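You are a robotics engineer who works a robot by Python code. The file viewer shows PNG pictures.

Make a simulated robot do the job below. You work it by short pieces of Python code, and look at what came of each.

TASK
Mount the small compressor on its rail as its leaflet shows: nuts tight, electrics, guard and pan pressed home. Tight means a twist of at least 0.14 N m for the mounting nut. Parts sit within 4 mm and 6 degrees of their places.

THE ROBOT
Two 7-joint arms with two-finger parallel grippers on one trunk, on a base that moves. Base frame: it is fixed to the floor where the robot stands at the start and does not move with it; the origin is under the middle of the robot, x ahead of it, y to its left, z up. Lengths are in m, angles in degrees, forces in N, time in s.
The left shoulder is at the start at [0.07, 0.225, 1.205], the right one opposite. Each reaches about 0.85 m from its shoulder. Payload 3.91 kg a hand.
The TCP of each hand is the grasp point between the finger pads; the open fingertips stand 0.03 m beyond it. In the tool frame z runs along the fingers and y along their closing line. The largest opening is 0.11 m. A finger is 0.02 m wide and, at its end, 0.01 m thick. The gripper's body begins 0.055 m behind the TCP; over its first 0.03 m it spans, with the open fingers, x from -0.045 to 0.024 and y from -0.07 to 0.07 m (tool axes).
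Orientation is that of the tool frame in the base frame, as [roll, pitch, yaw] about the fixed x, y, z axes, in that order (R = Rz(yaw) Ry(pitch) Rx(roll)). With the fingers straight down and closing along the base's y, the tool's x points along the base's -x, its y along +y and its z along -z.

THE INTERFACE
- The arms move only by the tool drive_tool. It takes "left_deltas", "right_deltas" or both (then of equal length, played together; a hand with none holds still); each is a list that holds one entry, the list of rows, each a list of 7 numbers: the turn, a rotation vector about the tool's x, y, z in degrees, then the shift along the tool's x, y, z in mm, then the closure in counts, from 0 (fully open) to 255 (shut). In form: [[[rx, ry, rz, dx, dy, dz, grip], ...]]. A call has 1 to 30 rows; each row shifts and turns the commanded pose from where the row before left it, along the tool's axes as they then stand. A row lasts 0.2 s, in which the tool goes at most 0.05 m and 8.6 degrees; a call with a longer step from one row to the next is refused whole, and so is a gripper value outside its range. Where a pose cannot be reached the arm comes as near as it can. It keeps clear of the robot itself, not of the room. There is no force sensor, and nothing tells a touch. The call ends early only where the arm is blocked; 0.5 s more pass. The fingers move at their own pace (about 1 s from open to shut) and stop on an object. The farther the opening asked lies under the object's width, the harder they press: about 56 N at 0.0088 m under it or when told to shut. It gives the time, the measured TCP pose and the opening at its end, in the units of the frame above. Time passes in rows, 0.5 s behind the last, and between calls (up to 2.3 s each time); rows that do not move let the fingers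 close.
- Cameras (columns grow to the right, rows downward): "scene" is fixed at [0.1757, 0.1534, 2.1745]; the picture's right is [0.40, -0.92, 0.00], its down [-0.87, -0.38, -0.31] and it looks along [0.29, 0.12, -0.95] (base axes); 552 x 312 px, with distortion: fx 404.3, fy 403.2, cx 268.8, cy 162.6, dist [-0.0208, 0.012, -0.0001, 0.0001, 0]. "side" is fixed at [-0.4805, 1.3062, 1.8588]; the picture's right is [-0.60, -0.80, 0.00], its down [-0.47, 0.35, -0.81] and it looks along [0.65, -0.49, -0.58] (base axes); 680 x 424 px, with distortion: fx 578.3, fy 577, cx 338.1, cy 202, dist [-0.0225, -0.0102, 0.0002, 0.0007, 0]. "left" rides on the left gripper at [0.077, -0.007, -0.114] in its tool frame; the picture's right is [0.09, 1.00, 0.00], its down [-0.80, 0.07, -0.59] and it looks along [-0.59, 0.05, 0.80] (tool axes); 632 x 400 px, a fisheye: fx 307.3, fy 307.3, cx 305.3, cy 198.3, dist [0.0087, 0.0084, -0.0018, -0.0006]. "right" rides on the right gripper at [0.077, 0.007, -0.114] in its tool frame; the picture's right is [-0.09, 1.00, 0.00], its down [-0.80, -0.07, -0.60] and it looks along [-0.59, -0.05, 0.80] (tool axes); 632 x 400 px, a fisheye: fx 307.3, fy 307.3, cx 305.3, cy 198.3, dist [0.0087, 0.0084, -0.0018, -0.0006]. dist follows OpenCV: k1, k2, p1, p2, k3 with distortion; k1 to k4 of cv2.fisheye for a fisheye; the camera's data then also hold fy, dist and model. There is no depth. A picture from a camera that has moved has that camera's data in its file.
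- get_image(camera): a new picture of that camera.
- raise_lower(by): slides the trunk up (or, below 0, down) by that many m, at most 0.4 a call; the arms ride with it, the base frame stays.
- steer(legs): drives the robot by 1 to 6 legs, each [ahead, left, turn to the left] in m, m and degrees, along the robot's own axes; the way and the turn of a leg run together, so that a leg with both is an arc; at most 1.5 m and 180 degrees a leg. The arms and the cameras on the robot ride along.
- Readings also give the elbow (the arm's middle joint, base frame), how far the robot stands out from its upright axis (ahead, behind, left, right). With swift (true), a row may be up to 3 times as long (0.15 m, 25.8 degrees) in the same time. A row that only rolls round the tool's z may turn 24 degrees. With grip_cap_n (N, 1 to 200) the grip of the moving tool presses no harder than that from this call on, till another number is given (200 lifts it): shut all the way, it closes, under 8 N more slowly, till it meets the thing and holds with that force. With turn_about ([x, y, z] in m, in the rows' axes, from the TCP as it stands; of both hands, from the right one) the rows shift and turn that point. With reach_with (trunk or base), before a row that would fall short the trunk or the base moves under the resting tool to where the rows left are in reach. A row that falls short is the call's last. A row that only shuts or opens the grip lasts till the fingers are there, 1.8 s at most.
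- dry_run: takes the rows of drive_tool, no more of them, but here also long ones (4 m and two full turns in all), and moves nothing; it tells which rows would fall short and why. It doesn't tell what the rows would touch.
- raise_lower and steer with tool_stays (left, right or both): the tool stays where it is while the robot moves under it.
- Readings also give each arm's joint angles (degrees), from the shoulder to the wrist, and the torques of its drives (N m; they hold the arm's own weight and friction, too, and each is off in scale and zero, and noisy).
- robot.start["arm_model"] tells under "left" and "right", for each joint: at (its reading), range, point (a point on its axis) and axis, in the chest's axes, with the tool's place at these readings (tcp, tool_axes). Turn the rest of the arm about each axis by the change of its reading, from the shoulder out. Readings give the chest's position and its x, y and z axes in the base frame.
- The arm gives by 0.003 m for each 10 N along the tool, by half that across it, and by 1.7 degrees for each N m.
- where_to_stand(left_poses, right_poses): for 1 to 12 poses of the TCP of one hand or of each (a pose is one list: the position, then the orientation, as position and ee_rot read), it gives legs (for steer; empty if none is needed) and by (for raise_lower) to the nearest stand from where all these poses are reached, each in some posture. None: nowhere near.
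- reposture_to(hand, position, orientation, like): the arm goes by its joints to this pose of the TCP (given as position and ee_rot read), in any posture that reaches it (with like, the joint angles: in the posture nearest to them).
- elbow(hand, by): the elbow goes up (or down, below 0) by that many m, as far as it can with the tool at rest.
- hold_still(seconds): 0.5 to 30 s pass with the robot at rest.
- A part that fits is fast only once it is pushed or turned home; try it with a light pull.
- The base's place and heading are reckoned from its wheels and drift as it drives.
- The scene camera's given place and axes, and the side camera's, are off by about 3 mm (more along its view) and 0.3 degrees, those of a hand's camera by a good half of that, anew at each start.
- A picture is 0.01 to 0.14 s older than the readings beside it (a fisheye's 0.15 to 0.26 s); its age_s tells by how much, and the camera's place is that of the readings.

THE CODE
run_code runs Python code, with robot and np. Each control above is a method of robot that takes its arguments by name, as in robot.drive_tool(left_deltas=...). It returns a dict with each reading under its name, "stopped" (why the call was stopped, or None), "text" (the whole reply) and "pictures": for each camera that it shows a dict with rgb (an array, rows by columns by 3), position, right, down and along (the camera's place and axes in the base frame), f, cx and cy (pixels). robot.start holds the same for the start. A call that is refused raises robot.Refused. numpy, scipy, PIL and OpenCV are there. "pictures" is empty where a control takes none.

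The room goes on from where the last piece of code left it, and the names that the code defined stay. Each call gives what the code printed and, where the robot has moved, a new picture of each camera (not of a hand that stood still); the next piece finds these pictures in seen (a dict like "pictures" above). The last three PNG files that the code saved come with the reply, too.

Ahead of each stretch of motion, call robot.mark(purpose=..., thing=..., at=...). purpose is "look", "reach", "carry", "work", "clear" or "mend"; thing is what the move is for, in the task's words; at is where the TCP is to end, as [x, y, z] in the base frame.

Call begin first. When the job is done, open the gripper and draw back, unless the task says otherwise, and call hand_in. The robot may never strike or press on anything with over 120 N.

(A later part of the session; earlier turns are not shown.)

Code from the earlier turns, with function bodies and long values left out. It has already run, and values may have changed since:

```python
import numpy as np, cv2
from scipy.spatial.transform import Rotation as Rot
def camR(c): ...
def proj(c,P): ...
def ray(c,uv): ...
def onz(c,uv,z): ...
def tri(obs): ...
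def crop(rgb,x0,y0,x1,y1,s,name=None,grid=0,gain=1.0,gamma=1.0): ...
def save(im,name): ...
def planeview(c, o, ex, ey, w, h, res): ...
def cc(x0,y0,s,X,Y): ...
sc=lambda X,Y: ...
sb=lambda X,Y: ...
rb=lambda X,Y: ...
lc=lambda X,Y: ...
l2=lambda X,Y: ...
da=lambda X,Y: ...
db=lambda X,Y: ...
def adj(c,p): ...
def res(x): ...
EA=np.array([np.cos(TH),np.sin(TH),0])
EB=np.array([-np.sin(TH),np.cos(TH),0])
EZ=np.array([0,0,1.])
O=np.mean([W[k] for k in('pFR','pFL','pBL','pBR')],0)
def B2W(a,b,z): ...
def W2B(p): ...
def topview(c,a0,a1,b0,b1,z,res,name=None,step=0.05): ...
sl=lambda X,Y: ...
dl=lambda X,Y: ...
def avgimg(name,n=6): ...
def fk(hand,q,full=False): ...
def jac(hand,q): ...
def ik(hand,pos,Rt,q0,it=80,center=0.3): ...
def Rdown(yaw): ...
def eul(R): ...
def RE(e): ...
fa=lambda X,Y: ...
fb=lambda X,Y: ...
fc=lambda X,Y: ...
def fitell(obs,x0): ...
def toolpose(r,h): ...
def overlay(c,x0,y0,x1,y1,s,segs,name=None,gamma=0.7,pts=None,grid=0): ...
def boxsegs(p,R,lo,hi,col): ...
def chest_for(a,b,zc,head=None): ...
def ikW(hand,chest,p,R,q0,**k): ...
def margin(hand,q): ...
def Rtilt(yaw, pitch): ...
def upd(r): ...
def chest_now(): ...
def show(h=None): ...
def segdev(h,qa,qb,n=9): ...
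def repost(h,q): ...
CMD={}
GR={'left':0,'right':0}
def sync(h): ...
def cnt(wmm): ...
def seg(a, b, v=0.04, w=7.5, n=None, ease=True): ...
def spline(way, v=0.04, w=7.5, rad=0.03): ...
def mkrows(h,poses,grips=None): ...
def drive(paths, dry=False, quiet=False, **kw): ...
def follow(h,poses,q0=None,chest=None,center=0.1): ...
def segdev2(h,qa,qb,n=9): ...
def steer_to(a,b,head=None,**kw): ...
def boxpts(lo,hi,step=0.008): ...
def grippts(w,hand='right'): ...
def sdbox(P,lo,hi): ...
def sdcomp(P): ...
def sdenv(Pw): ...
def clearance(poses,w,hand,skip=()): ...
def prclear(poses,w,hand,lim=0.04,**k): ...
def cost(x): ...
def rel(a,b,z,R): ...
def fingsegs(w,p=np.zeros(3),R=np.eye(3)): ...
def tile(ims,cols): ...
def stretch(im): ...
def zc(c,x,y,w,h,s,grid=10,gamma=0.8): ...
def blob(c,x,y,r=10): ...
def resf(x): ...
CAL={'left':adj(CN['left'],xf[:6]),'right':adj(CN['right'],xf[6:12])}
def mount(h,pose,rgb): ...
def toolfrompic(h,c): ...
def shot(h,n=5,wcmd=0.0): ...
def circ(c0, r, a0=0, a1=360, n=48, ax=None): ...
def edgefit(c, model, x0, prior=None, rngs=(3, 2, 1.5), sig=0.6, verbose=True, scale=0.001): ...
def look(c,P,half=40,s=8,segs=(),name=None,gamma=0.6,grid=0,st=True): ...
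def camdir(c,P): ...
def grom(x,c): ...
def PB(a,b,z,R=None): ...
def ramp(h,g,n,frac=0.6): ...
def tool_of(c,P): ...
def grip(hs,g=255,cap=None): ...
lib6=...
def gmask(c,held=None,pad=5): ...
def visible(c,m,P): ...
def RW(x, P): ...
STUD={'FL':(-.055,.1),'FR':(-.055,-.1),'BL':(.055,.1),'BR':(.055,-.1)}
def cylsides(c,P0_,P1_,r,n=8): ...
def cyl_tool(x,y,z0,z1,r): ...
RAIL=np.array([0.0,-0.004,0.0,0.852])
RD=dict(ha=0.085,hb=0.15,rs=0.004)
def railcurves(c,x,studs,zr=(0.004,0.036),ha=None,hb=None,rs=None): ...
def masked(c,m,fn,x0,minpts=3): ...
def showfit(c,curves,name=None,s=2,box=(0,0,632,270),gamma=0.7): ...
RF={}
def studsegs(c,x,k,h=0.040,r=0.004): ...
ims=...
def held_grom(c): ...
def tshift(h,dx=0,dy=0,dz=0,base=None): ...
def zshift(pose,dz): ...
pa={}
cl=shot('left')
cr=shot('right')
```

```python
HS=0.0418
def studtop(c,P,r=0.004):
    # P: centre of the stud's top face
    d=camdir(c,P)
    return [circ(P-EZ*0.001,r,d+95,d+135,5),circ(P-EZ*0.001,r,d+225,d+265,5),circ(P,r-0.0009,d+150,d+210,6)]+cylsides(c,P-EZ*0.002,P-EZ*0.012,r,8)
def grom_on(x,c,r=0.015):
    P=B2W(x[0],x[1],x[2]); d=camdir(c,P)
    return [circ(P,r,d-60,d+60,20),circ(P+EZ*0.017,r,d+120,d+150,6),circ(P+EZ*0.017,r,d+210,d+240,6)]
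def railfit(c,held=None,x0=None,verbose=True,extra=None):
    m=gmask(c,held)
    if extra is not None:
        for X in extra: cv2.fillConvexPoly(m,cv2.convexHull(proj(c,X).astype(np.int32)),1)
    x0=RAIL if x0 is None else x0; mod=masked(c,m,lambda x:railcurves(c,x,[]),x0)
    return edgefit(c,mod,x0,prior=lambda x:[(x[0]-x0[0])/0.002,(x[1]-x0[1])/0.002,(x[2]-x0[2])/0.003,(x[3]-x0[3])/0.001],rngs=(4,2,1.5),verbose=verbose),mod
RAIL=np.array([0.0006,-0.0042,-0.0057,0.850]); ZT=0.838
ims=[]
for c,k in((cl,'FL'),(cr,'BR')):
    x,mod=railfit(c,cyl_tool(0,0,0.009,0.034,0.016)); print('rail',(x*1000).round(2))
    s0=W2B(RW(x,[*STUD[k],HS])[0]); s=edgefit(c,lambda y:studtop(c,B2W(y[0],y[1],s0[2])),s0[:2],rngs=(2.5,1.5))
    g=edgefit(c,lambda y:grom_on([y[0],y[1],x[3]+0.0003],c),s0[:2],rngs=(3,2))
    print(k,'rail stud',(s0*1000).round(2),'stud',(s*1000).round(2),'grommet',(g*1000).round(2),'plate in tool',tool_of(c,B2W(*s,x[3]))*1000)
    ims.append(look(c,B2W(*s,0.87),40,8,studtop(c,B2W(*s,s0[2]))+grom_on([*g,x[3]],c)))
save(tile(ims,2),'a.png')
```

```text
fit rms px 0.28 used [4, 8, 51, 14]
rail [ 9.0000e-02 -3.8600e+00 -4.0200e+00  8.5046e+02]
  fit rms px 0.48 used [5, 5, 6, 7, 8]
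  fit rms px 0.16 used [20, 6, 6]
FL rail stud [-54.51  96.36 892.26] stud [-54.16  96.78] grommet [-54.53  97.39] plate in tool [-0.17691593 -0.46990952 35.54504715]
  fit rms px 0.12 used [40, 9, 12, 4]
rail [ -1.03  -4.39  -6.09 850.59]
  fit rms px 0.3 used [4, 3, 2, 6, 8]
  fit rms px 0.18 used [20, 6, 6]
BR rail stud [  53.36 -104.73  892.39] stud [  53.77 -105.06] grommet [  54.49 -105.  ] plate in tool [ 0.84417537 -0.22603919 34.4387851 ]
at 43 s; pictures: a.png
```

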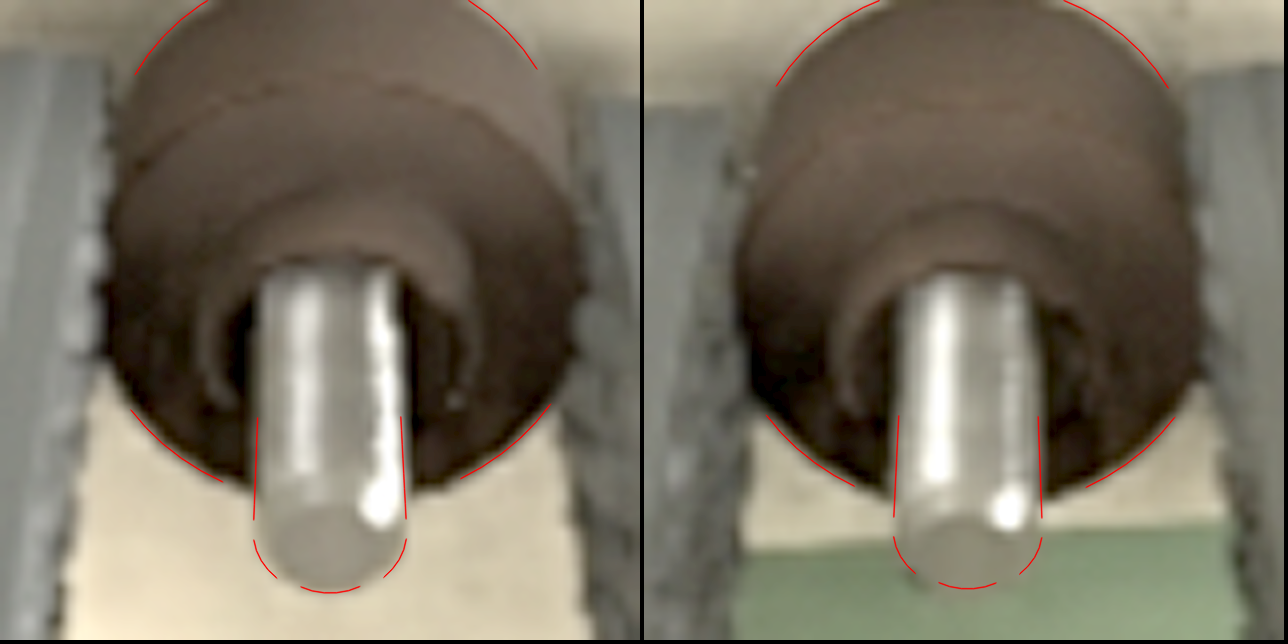

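```python
def manifold(h,chest,p,R,q0,step=8,n=40):
    q,e,er=ikW(h,chest,p,R,q0,it=60); out=[]
    if e>1e-3: return np.zeros((0,10))
    for sgn in(1,-1):
        qq=q.copy(); prev=None; lst=[]
        for i in range(n):
            _,_,J,pts=jac(h,qq); nv=np.linalg.svd(J)[2][-1]
            if prev is None: nv=nv*sgn*np.sign(nv[1]+1e-9)
            elif nv@prev<0: nv=-nv
            prev=nv; q2,e,er=ikW(h,chest,p,R,qq+nv*step,it=6,center=0)
            if e>5e-4 or er>0.2 or np.abs(q2-qq).max()<0.3*step/2: break
            qq=q2; lst.append(np.r_[qq,W2B(chest[0]+chest[1]@fk(h,qq,True)[2][3])*1000])
        out=lst[::-1]+out if sgn<0 else out+lst
    return np.array(out)
np.set_printoptions(suppress=True,linewidth=170)
ch=chest_for(-0.367,0.02,1.44)
for nm,pp,yaw in[('grasp',(-0.009,0.324,1.014),90),('lift',(-0.009,0.324,1.08),90),('mid',(-0.02,0.16,1.08),0),('over',(0,-0.004,1.08),-90),('down',(0,-0.004,1.043),-90)]:
    M=manifold('left',ch,B2W(*pp),Rdown(yaw),[10,30,0,100,-30,-100,0],step=14); print(nm); print(M[::2].round(0))
```

```text
grasp
[[   1.  -22.   42.  112.  -64. -109.  109. -278.  145. 1157.]
 [  -6.  -16.   32.  115.  -42. -105.   98. -313.  172. 1149.]
 [ -11.  -10.   23.  116.  -20. -103.   86. -339.  200. 1146.]
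 [ -14.   -3.   14.  117.    2. -103.   73. -352.  232. 1145.]
 [ -14.    8.    2.  115.   36. -104.   55. -351.  286. 1148.]
 [ -11.   16.   -6.  113.   58. -108.   43. -337.  327. 1154.]
 [  -7.   26.  -16.  110.   78. -114.   34. -313.  372. 1169.]]
lift
[[  -5.  -14.   26.  124.  -25. -115.   85. -309.  180. 1147.]
 [ -10.   -4.   16.  124.   -3. -114.   76. -332.  228. 1142.]]
mid
[[ -14.  -11.   -5.  125.  -29. -115.   29. -351.  184. 1150.]
 [ -13.    0.  -13.  126.   -7. -114.   19. -348.  239. 1144.]
 [  -7.   15.  -27.  126.   26. -115.    6. -315.  314. 1149.]]
over
[[  -0.  -12.  -30.  107.  -25. -115.  -37. -283.  173. 1149.]
 [   7.   -2.  -43.  107.    9. -114.  -55. -251.  222. 1145.]]
down
[[  -2.  -19.  -19.  100.  -54. -113.  -19. -292.  142. 1158.]
 [  -1.  -11.  -28.  102.  -32. -109.  -31. -288.  177. 1148.]
 [   3.   -2.  -40.  104.    1. -108.  -51. -268.  219. 1143.]
 [   8.    2.  -48.  103.   23. -108.  -64. -245.  238. 1145.]
 [  14.    5.  -57.  101.   45. -111.  -77. -214.  251. 1153.]]
at 43 s; pictures: none, as the robot has not moved
```

```python
def bshift(pose,da=0,db=0,dz=0): return (pose[0]+(EA*da+EB*db+EZ*dz)/1000.,pose[1])
def OD(a,b): return W2B(RW(RAIL,[a,b,0])[0])[:2]
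l0=bshift(CMD['left'],0.4,-0.6,0); r0=bshift(CMD['right'],-0.7,0,0)
robot.mark(purpose='clear',thing='rubber grommets',at=zshift(r0,50)[0].tolist())
drive({'left':([l0,l0,l0],[255,255,cnt(44)]),'right':([r0,r0,r0],[255,255,cnt(44)])},quiet=True)
g3=OD(-0.068,-0.410)
pl=spline([l0,zshift(l0,55),PB(-0.055,0.11,0.975,Rtilt(0,8)),PB(-0.04,0.19,1.065,Rtilt(0,24)),PB(-0.02,0.324,1.07,Rtilt(0,24))],rad=0.025)
pr=spline([r0,zshift(r0,55),PB(g3[0],g3[1],0.94),PB(g3[0],g3[1],0.91)],rad=0.025)
a=prclear(pl,0.044,'left'); b=prclear(pr,0.044,'right'); print([W2B(q[0]).round(3) for q in pr[:5]])
r=drive({'left':(pl,None),'right':(pr,None)},dry=True)
if 'every row' in r['text'] and min(a,b)>0.01:
    robot.mark(purpose='reach',thing='third rubber grommet',at=B2W(*g3,0.872).tolist())
    drive({'left':(pl,None),'right':(pr,None)})
    cr=shot('right')
def find_grom(c,g0,rn=(8,4,2)):
    x=edgefit(c,lambda x:grom(np.r_[x,ZT,0.015,0.017,0.0228,0.0063],c),g0,rngs=rn); print('grommet',(x*1000).round(2),'in tool',(tool_of(c,B2W(*x,ZT))*1000).round(2))
    look(c,B2W(*x,ZT+0.01),50,6,grom(np.r_[x,ZT,0.015,0.017,0.0228,0.0063],c),'a.png'); return x
g3=find_grom(cr,g3)
```

```text
clear left {'bench': (32, 'tip', 0), 'pin': (39, 'tip', 9)}
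clear right {'bench': (31, 'tip', 0), 'stand': (25, 'body', 0), 'leaflet': (33, 'body', 0)}
[array([ 0.054, -0.103,  0.901]), array([ 0.052, -0.108,  0.933]), array([ 0.04 , -0.137,  0.94 ]), array([ 0.026, -0.174,  0.94 ]), array([ 0.011, -0.21 ,  0.94 ])]
dry: right hand would fall short: row 5, 6, 7, 8, 9, 10 (row 5: the arm would meet the robot's body; short by 0.008 m and 0.0 degrees; another posture of the arm reaches the last pose; with reach_with the robot looks for a place from which the rows are in reach)
  fit rms px 0.0 used [0, 0, 0, 0]
grommet [ -69.74 -413.81] in tool [ 125.57 -308.47   47.2 ]
at 44 s; pictures: scene, right, left, side, a.png
```

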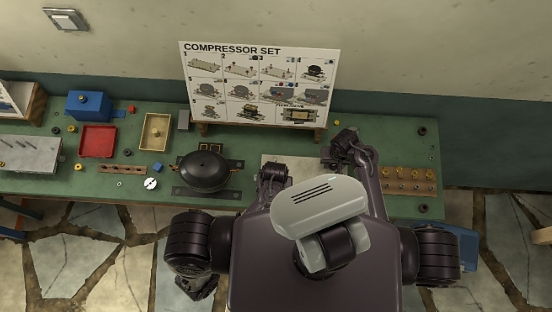

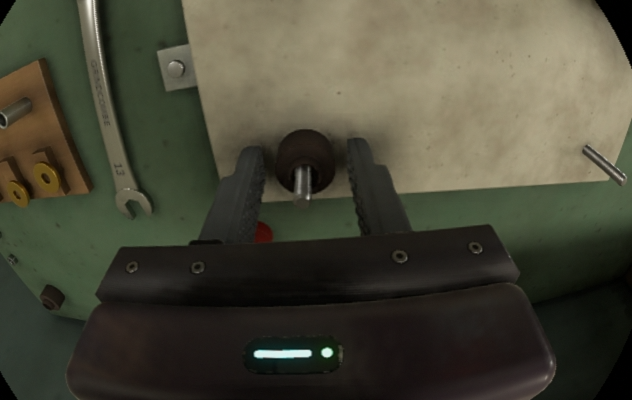

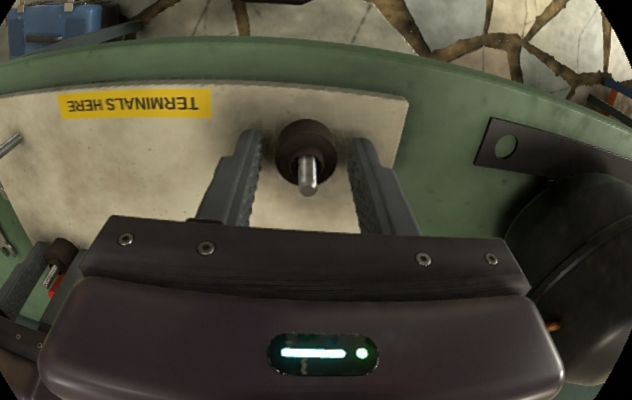

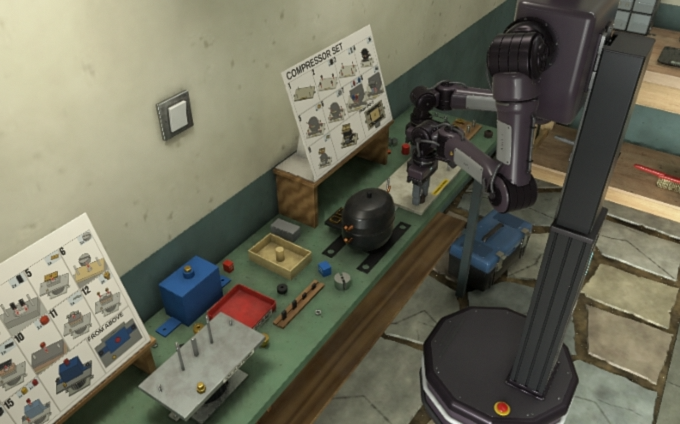

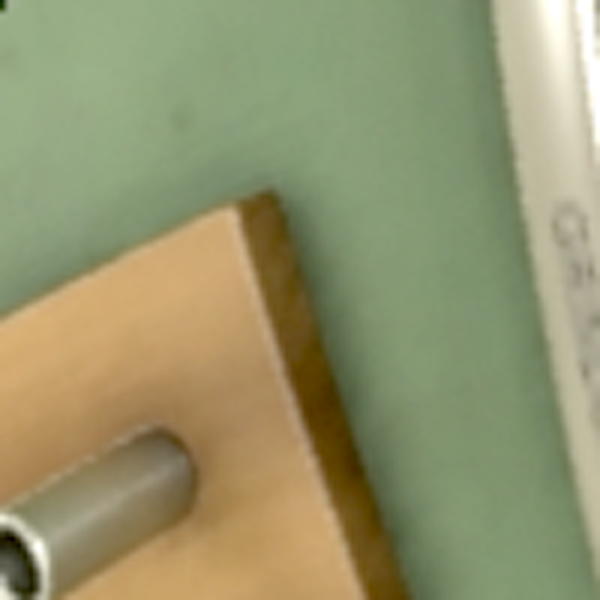

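```python
def run(paths,purpose,thing,at=None,minclear=0.008,w=0.044,skip=(),**kw):
    for h,(ps,g) in paths.items():
        if prclear(ps,w,h,lim=0.03,skip=skip)<minclear: raise RuntimeError('too close')
    r=drive(paths,dry=True)
    if 'every row' not in r['text']: raise RuntimeError('not in reach')
    h=list(paths)[-1]
    robot.mark(purpose=purpose,thing=thing,at=(paths[h][0][-1][0] if at is None else np.asarray(at)).round(4).tolist())
    return drive(paths,**kw)
g2=OD(0.211,-0.414)
pr=spline([CMD['right'],zshift(CMD['right'],52),PB(0.08,-0.2,0.94,Rtilt(0,5)),PB(g2[0]-0.004,g2[1],0.935),PB(g2[0]-0.004,g2[1],0.91)],rad=0.025)
run({'left':(pl,None),'right':(pr,None)},'reach','third rubber grommet',B2W(*g2,0.872),minclear=0.004)
cr=shot('right'); g2=find_grom(cr,g2)
```

```text
clear left {}
clear right {'wall': (6, 'wrist', 11), 'stand': (23, 'body', 1)}
dry: every row is in reach
left abz [ -19.3  325.2 1068.1] err [ 0.7  1.2 -1.9] [0.02 0.   0.05] w 44.6 q [-22, -9, 10, 139, 41, -92, -54] tq [2.89, 0.24, 0.26, 8.08, -0.32, 0.04, -0.05]
right abz [ 204.4 -419.5  907.1] err [-0.9 -0.1 -2.9] [-0.4  -0.    0.16] w 43.4 q [37, 20, 14, 39, -33, -78, 9] tq [18.38, 5.04, 1.55, 9.88, -0.13, -0.05, 0.18]
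  fit rms px 0.31 used [16, 20, 16, 24]
grommet [ 208.23 -421.06] in tool [-3.33 -1.8  69.89]
at 47 s; pictures: scene, right, left, side, a.png
```

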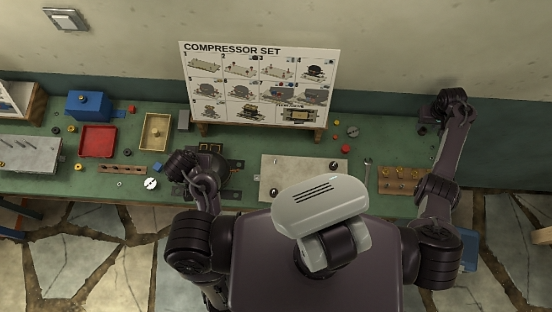

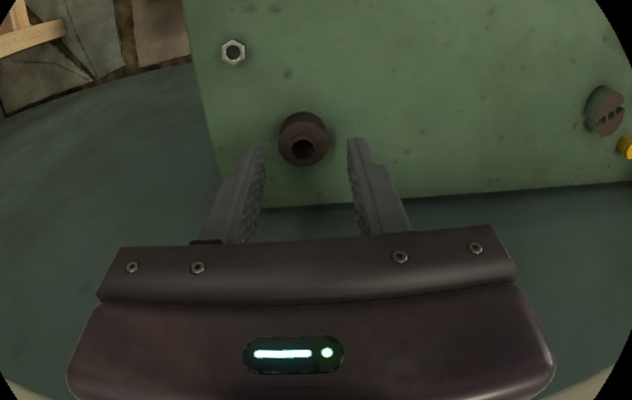

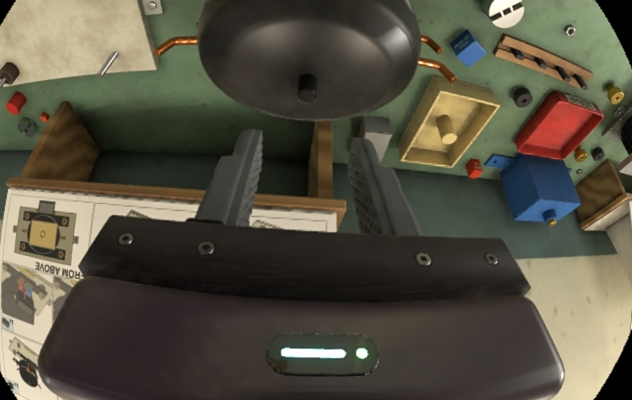

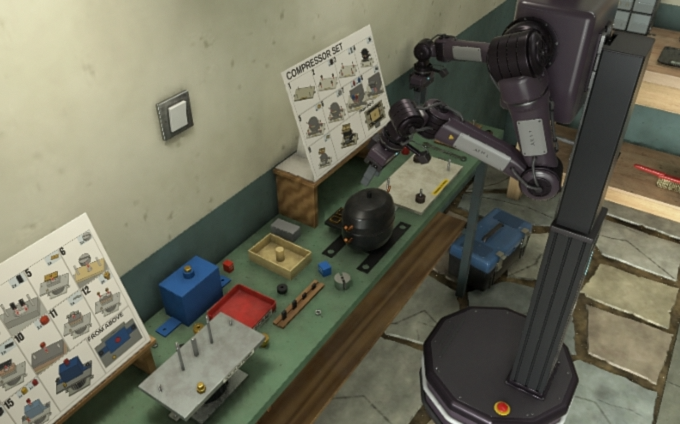

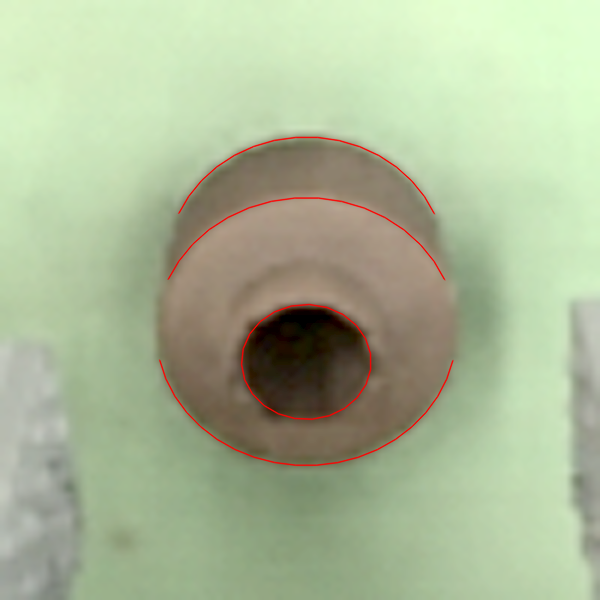

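```python
print('back edge',[W2B(onz(cr,uv,ZT)).round(4) for uv in[(300,207),(450,196)]])
def descend(h,t,zt,dx=0,n=4):
    # t: the thing in the tool frame (mm); ends with it at x=dx, y=0, z=zt
    a=tshift(h,t[0]-dx,t[1],(t[2]-zt)*0.35); b=tshift(h,t[0]-dx,t[1],t[2]-zt)
    return [seg(CMD[h],a,n=2,ease=False)[0],a]+seg(a,b,n=n-1)
t=tool_of(cr,B2W(*g2,ZT))*1000
pr=descend('right',t,34,dx=-2)
run({'right':(pr+[pr[-1]],[GR['right']]*len(pr)+[255])},'reach','third rubber grommet',minclear=0.0,grip_cap_n=20)
bl=OD(*STUD['BL'])
pr=spline([CMD['right'],bshift(CMD['right'],-4,0,55),PB(0.05,-0.15,0.942,Rtilt(0,5)),PB(bl[0],bl[1]-0.04,0.943,Rtilt(0,3)),PB(bl[0],bl[1],0.942)],rad=0.025)
run({'right':(pr,255)},'carry','third rubber grommet',B2W(*bl,0.885),minclear=0.0,w=0.03)
cr=shot('right')
def align_grom(c,k):
    x,mod=railfit(c,cyl_tool(0,0,0.009,0.034,0.017)); print('rail',(x*1000).round(2))
    g=held_grom(c)*1000; s=tool_of(c,RW(x,[*STUD[k],0.0])[0])*1000; print(k,'grommet in tool',g.round(2),'stud base in tool',s.round(2))
    save(tile([look(c,RW(x,[*STUD[k],0.04])[0],45,6,studsegs(c,x,k,HS)),showfit(c,mod(x),s=1.4)],2),'a.png'); return s-g
d=align_grom(cr,'BL')
```

```text
back edge [array([ 0.2684, -0.4287,  0.838 ]), array([ 0.2692, -0.3091,  0.838 ])]
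clear right {'wall': (4, 'wrist', 1), 'bench': (4, 'tip', 4)}
dry: every row is in reach
right abz [ 206.8 -421.   873.3] err [ 0.3  0.2 -0.8] [-0.2   0.   -0.14] w 26.9 q [41, 20, 9, 26, -26, -69, 4] tq [19.72, 5.12, 1.15, 8.64, -0.07, 0.01, 0.12]
clear right {'wall': (6, 'wrist', 0), 'bench': (19, 'tip', 0), 'stand': (23, 'body', 16)}
dry: every row is in reach
right abz [ 55.8  95.9 941.7] err [-0.3  0.4 -0.3] [-0.2   0.   -0.04] w 26.9 q [58, -3, -83, 62, -81, -32, 150] tq [17.32, -3.59, 9.31, 4.71, -0.05, 0.03, 0.01]
  fit rms px 0.16 used [38, 16, 14, 9]
rail [ -0.07  -5.72  -4.67 850.12]
  fit rms px 0.5 used [16, 18, 14, 16]
BL grommet in tool [-1.41 -0.26 36.54] stud base in tool [ 0.27 -0.99 91.35]
at 56 s; pictures: scene, right, side, a.png
```

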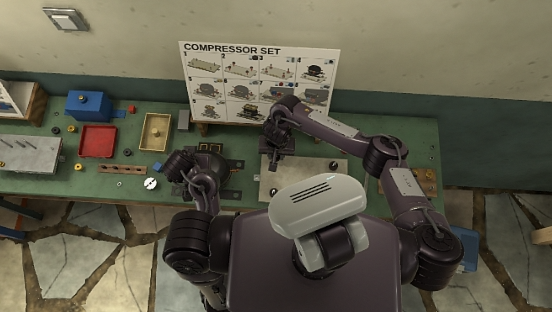

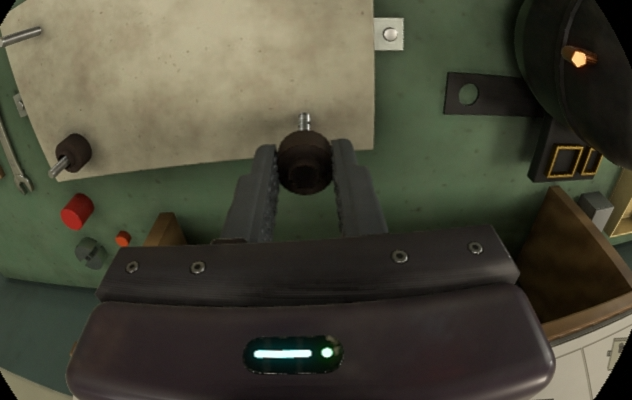

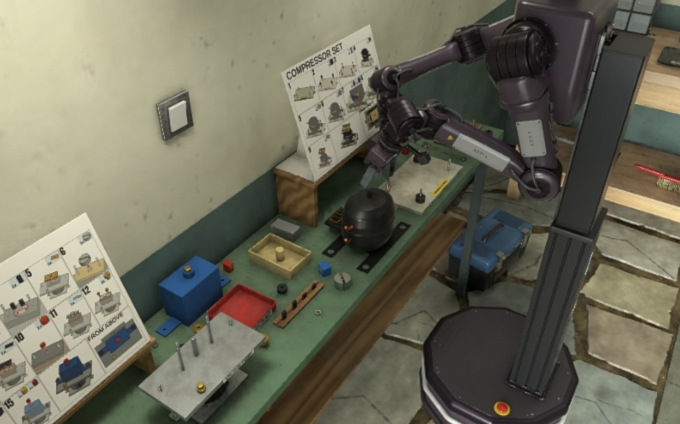

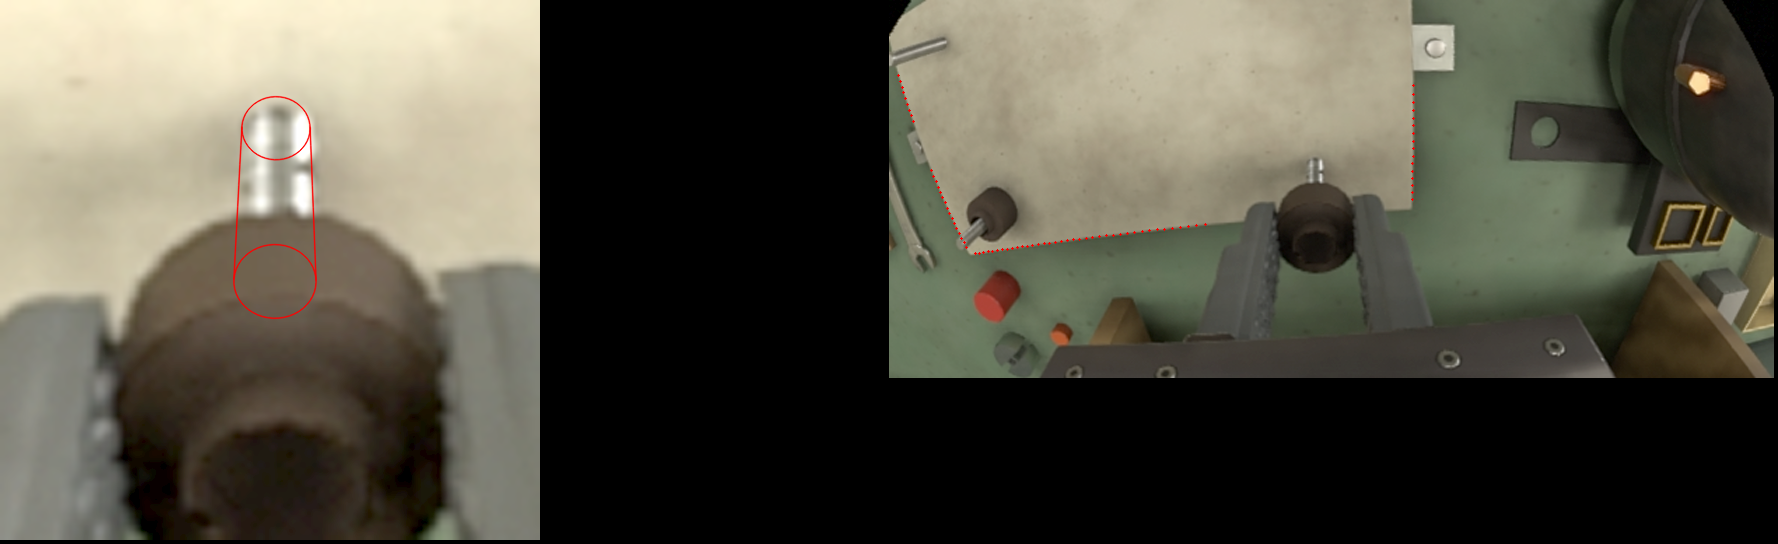

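```python
def tframe(c,x):
    # x: base centre in the tool frame, tilts about the tool's x and y; gives origin, two radial axes (first toward the camera) and the up axis
    p,R=c['tool']; Q=R@Rot.from_rotvec([x[3],x[4],0]).as_matrix(); return p+R@np.array(x[:3]),Q[:,0],Q[:,1],-Q[:,2]
def gromT(c,x):
    P,e1,e2,u=tframe(c,x); ax=(e1,e2)
    return [circ(P,0.015,-60,60,20,ax),circ(P+u*0.017,0.015,120,240,20,ax),circ(P+u*0.017,0.015,-60,60,16,ax),circ(P+u*0.0228,0.0063,-70,70,12,ax)]
def held_grom2(c,x0=(0,0,0.0345),sz=0.0007):
    x=edgefit(c,lambda x:gromT(c,x),[*x0,0,0],prior=lambda x:[(x[2]-x0[2])/sz,x[3]/0.01,x[4]/0.05],rngs=(3,2,1.5),scale=[1e-3]*3+[0.05]*2); print('held',(x[:3]*1000).round(2),np.degrees(x[3:]).round(1)); return x
x=held_grom2(cr,(-0.002,0,0.035)); save(tile([look(cr,cr['tool'][0]-EZ*0.022,40,8,gromT(cr,x)),look(cr,cr['tool'][0]-EZ*0.022,40,8)],2),'a.png')
```

```text
fit rms px 0.23 used [20, 20, 14, 11]
held [-1.45 -0.13 36.47] [-0.6 -0.6]
at 56 s; pictures: a.png
```

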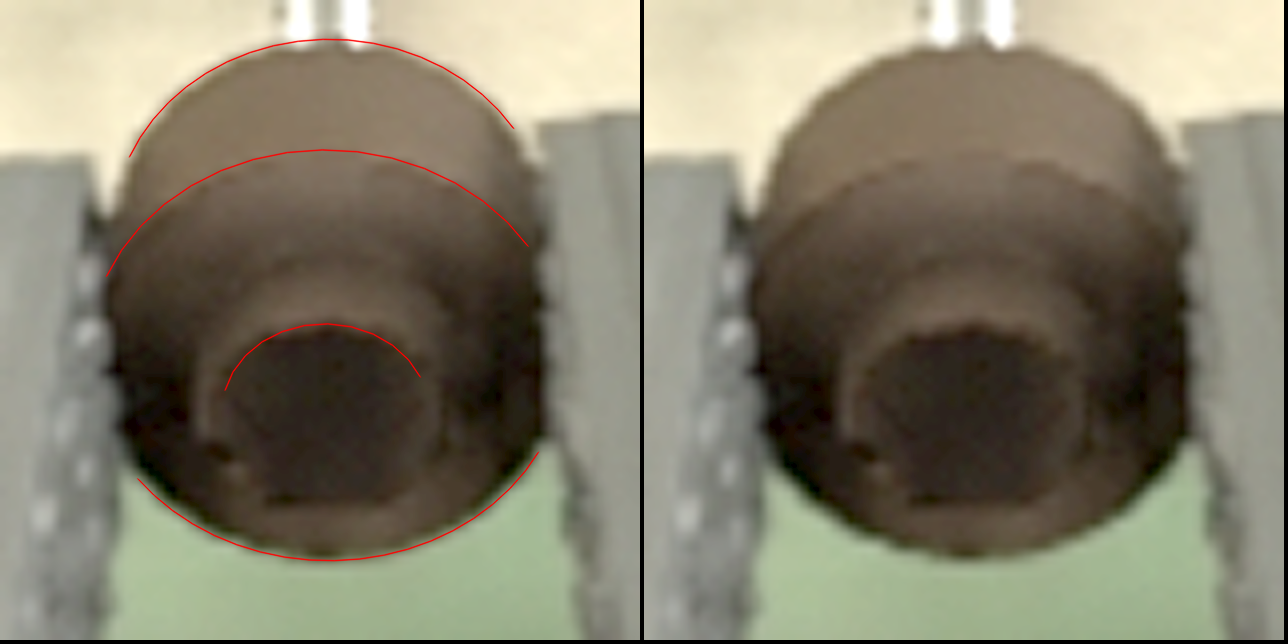

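```python
def lower(h,dx,dy,dz,first=8,n=6):
    a=tshift(h,dx,dy,first); b=tshift(h,dx,dy,dz); return [a]+seg(a,b,n=n)
run({'right':(lower('right',0.85,-0.6,55.5),255)},'carry','third rubber grommet',w=0.03)
def centre_grom(c,k):
    x,mod=railfit(c,cyl_tool(0,0,0.009,0.034,0.017)); print('rail',(x*1000).round(2))
    s0=W2B(RW(x,[*STUD[k],HS])[0]); s=edgefit(c,lambda y:studtop(c,B2W(y[0],y[1],s0[2])),s0[:2],rngs=(2.5,1.5))
    g=edgefit(c,lambda y:grom_on([y[0],y[1],x[3]+0.0003],c),s0[:2],rngs=(3,2))
    print(k,'rail stud',(s0*1000).round(2),'stud',(s*1000).round(2),'grommet',(g*1000).round(2),'plate in tool',(tool_of(c,B2W(*s,x[3]))*1000).round(2))
    look(c,B2W(*s,0.87),45,7,studtop(c,B2W(*s,s0[2]))+grom_on([*g,x[3]],c),'a.png'); return (s-g)*1000
cr=shot('right'); d=centre_grom(cr,'BL'); print(d)
```

```text
clear right {'bench': (17, 'tip', 6), 'stand': (24, 'body', 0)}
dry: every row is in reach
right abz [ 54.9  95.3 886.1] err [-0.5  0.4 -0.4] [-0.2  -0.1  -0.04] w 26.9 q [54, -5, -86, 53, -71, -32, 141] tq [16.82, -3.68, 7.37, 3.97, 0.12, 0.03, 0.05]
  fit rms px 0.22 used [38, 16, 10]
rail [ -0.35  -4.66  -5.68 849.47]
  fit rms px 0.42 used [5, 4, 0, 7, 5]
  fit rms px 0.18 used [20, 6, 6]
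BL rail stud [ 55.22  95.02 891.27] stud [55.05 94.9 ] grommet [56.17 94.56] plate in tool [-0.16  0.12 36.59]
[-1.11583164  0.33750783]
at 58 s; pictures: scene, right, side, a.png
```

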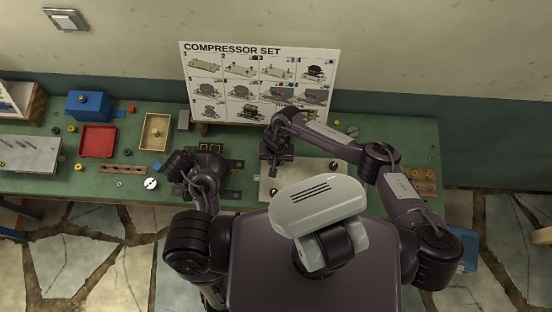

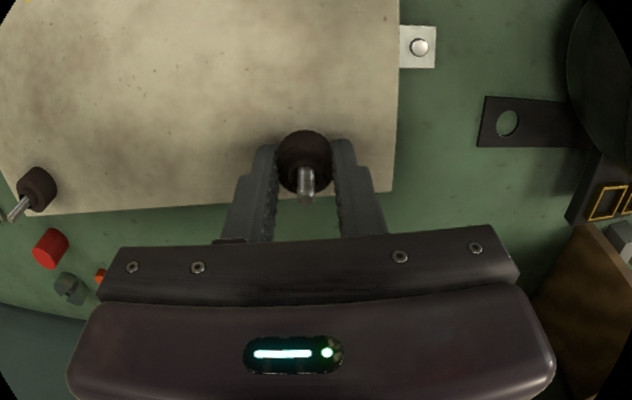

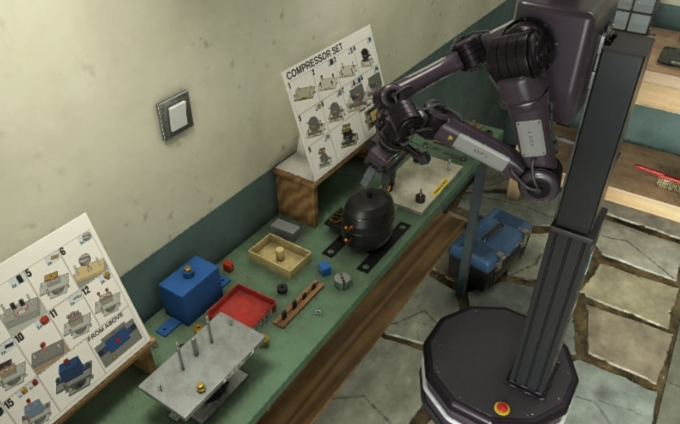

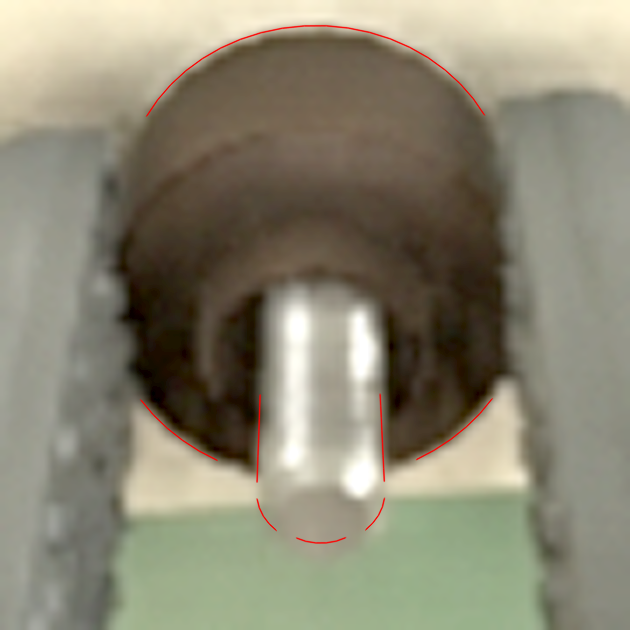

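```python
r0=bshift(CMD['right'],-0.4,0.3,-0.5)
robot.mark(purpose='clear',thing='third rubber grommet',at=zshift(r0,50)[0].tolist())
drive({'right':([r0,r0],[255,cnt(44)])},quiet=True)
g3=OD(-0.068,-0.410)
pr=spline([r0,zshift(r0,55),PB(0.0,-0.1,0.945,Rtilt(0,7)),PB(g3[0],g3[1]+0.03,0.94,Rtilt(0,6)),PB(g3[0],g3[1],0.925),PB(g3[0],g3[1],0.91)],rad=0.025)
run({'right':(pr,None)},'reach','fourth rubber grommet',B2W(*g3,0.872))
cr=shot('right'); g3=find_grom(cr,g3)
```

```text
clear right {'stand': (24, 'body', 0)}
dry: every row is in reach
right abz [ -69.5 -415.   908.3] err [ 0.2 -1.2 -1.7] [-0.   -0.1  -0.04] w 44.2 q [47, 84, -91, 103, -47, -13, 104] tq [7.52, 6.99, 8.64, 2.38, -0.07, -0.02, 0.15]
  fit rms px 0.59 used [6, 3, 9, 12]
grommet [ -70.81 -413.12] in tool [ 1.17  2.53 70.33]
at 64 s; pictures: scene, right, side, a.png
```

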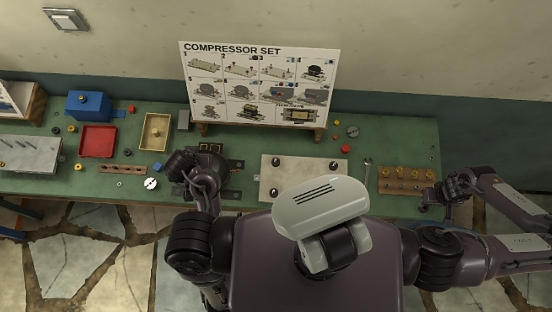

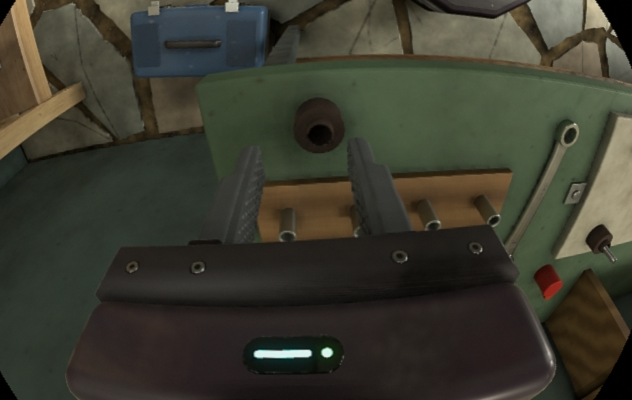

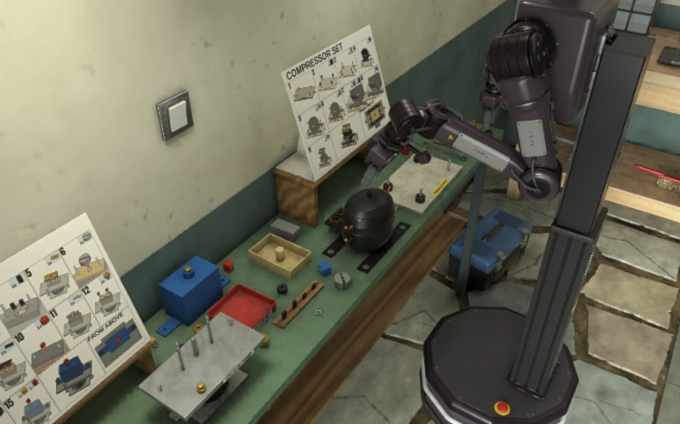

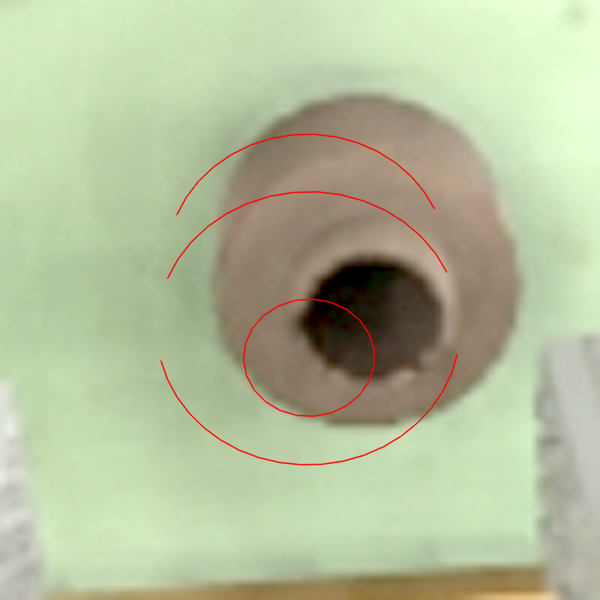

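```python
g3=find_grom(cr,W2B(onz(cr,(321,134),ZT+0.023))[:2],(4,3,2))
t=tool_of(cr,B2W(*g3,ZT))*1000
pr=descend('right',t,34)
run({'right':(pr,None)},'reach','fourth rubber grommet',minclear=0.0)
grip(['right'],255,20)
fr=OD(*STUD['FR'])
pr=spline([CMD['right'],bshift(CMD['right'],0,0,55),PB(fr[0],fr[1]-0.06,0.942),PB(fr[0],fr[1],0.942)],v=0.035,rad=0.025)
run({'right':(pr,255)},'carry','fourth rubber grommet',B2W(*fr,0.885),minclear=0.0,w=0.03)
cr=shot('right'); d=align_grom(cr,'FR'); held_grom2(cr)
```

```text
fit rms px 0.4 used [16, 20, 12, 24]
grommet [ -74.61 -406.96] in tool [ 4.97  8.69 70.31]
clear right {'bench': (4, 'tip', 4)}
dry: every row is in reach
right abz [ -74.1 -406.3  870.8] err [ 0.6 -1.1 -2.9] [-0.1   0.   -0.04] w 44.2 q [46, 78, -96, 98, -42, -14, 103] tq [7.83, 6.68, 7.92, 2.03, 0.05, -0.08, 0.16]
right abz [ -74.5 -406.3  870.9] err [ 0.2 -1.2 -2.8] [-0.2   0.2  -0.04] w 29.3 q [46, 78, -96, 98, -42, -14, 104] tq [7.98, 7.19, 7.99, 1.98, -0.06, 0.06, 0.13]
clear right {'bench': (16, 'tip', 0)}
dry: every row is in reach
right abz [ -53.2 -104.7  939.3] err [ 1.8 -0.8 -2.7] [-0.1   0.1  -0.04] w 29.3 q [56, 39, -92, 111, -76, -33, 158] tq [13.22, 1.58, 9.18, 5.17, -0.05, 0.12, 0.08]
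  fit rms px 0.21 used [2, 16, 16, 60, 12]
rail [  0.89  -3.36  -5.73 849.83]
  fit rms px 0.36 used [15, 19, 15, 21]
FR grommet in tool [ 0.64 -0.21 33.53] stud base in tool [ 1.3   1.21 89.81]
  fit rms px 0.3 used [19, 20, 15, 12]
held [ 0.41 -0.2  33.92] [ 0.1 -0.4]
at 71 s; pictures: scene, right, side, a.png
```

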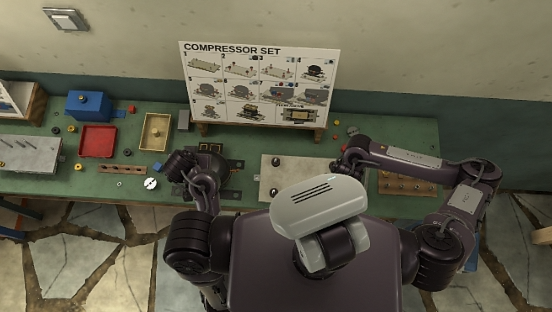

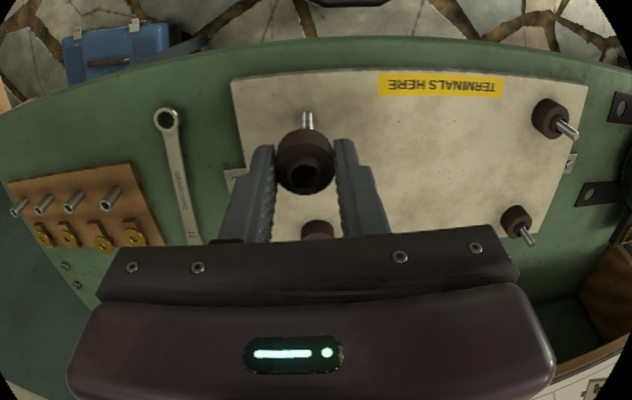

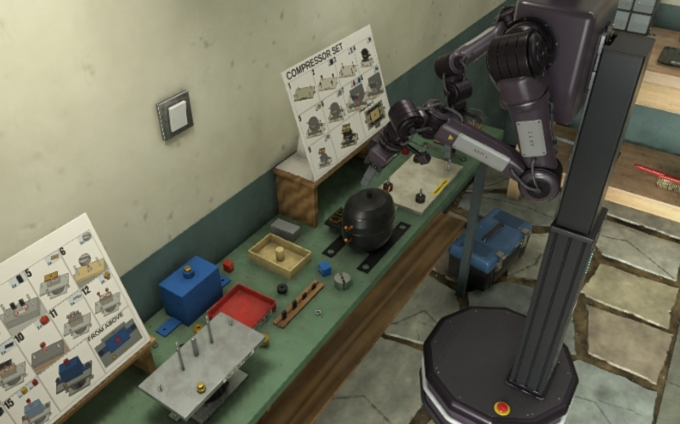

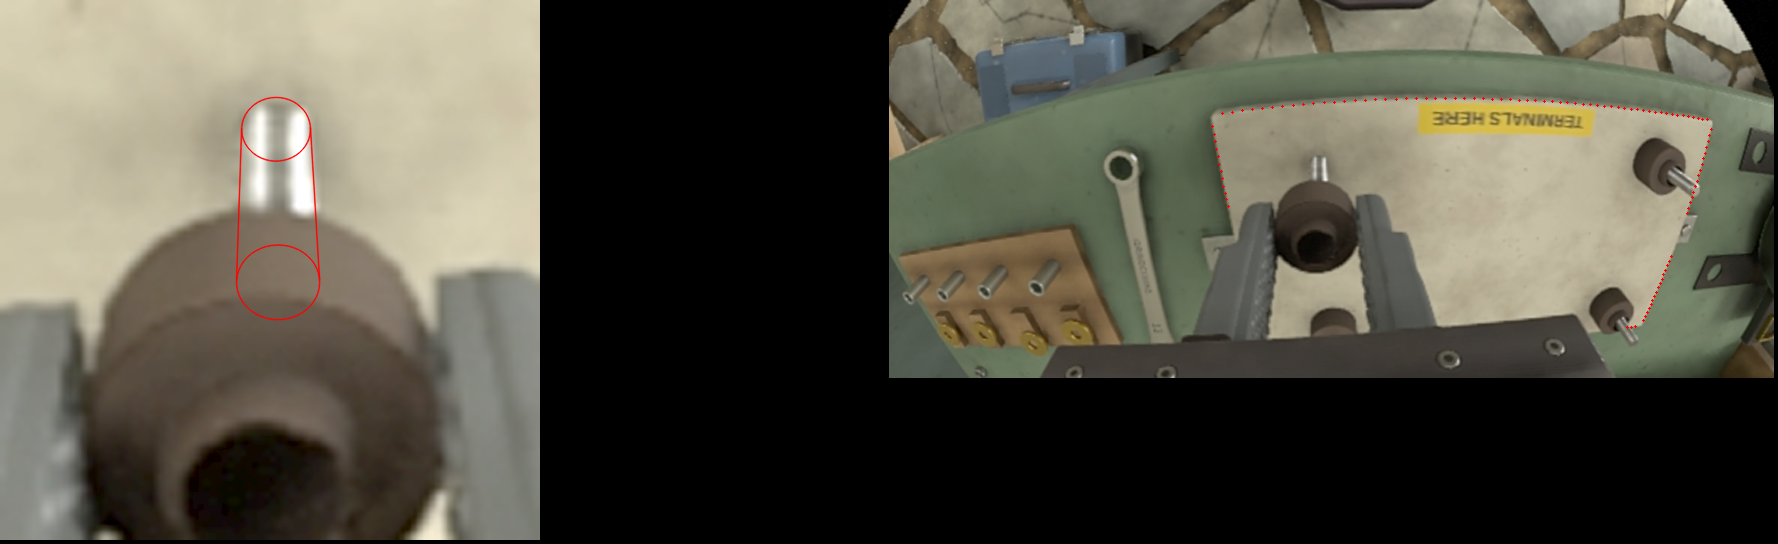

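```python
run({'right':(lower('right',0.6,1.4,55.9),255)},'carry','fourth rubber grommet',w=0.03)
cr=shot('right'); d=centre_grom(cr,'FR'); print(d)
```

```text
clear right {'bench': (16, 'tip', 6)}
dry: every row is in reach
right abz [ -55.4 -101.9  884.7] err [ 0.2  0.6 -1.4] [-0.2   0.   -0.04] w 29.3 q [50, 38, -94, 103, -66, -36, 148] tq [12.38, 0.64, 8.63, 4.95, -0.02, -0.01, 0.07]
  fit rms px 0.25 used [4, 16, 13, 60, 10]
rail [ -0.25  -2.6   -7.29 850.69]
  fit rms px 0.51 used [5, 5, 6, 6, 8]
  fit rms px 0.15 used [19, 6, 6]
FR rail stud [ -55.98 -102.2   892.49] stud [ -55.81 -102.96] grommet [ -55.98 -102.12] plate in tool [ 0.32 -1.08 34.17]
[ 0.16923638 -0.83726051]
at 72 s; pictures: scene, right, side, a.png
```

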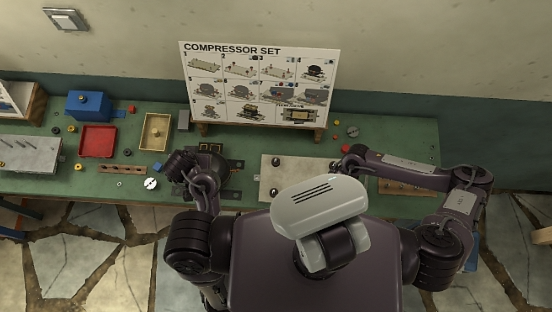

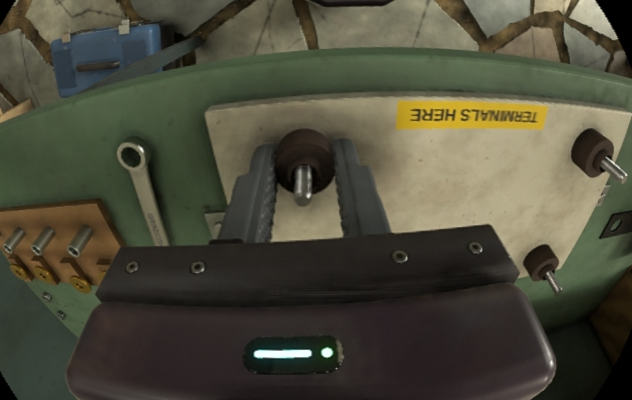

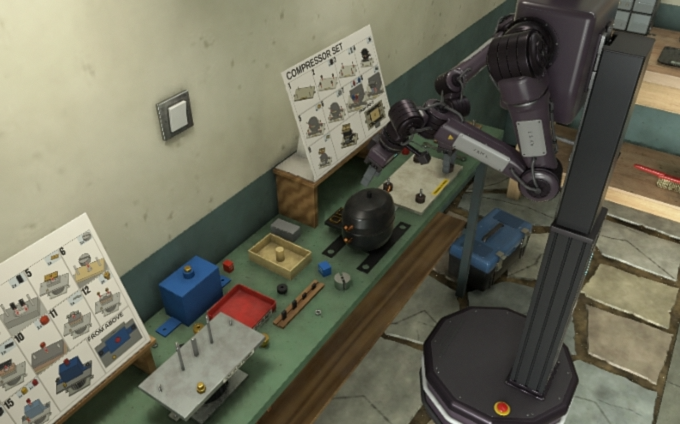

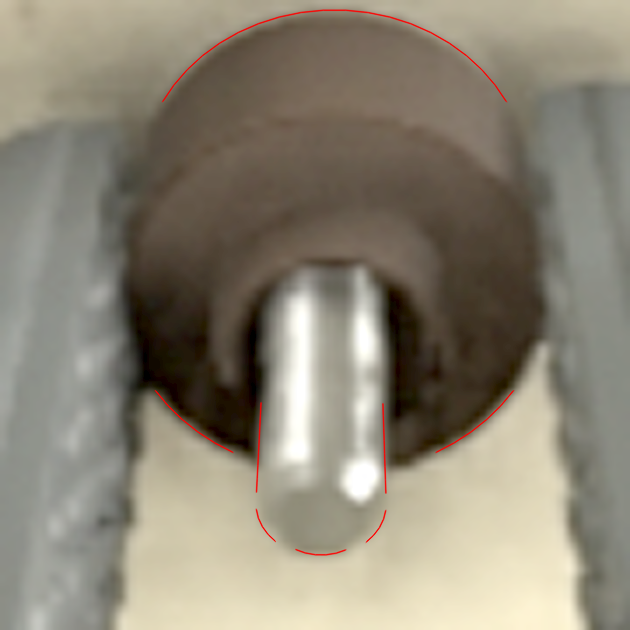

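```python
r0=bshift(CMD['right'],0.1,-0.7,-0.2)
robot.mark(purpose='clear',thing='fourth rubber grommet',at=zshift(r0,50)[0].tolist())
drive({'right':([r0,r0],[255,cnt(44)])},quiet=True)
s1=OD(0.001,-0.281)
pr=spline([r0,zshift(r0,52),PB(s1[0],s1[1],0.936),PB(s1[0],s1[1],0.915)],v=0.03,rad=0.02)
g=[cnt(44)]*3+[cnt(26)]*(len(pr)-3)
run({'right':(pr,g)},'reach','first sleeve',B2W(*s1,0.885))
cr=shot('right'); save(tile([zc(cr,130,70,180,120,7,grid=20),zc(cr,250,70,180,120,7,grid=20)],1),'a.png')
```

```text
clear right {'bench': (26, 'tip', 0)}
dry: every row is in reach
right abz [  -0.5 -287.   912.1] err [-0.5 -1.8 -2.9] [-0.2   0.2  -0.04] w 25.8 q [55, 63, -90, 101, -60, -21, 122] tq [11.8, 4.77, 9.4, 3.72, 0.03, -0.01, 0.07]
at 77 s; pictures: scene, right, side, a.png
```

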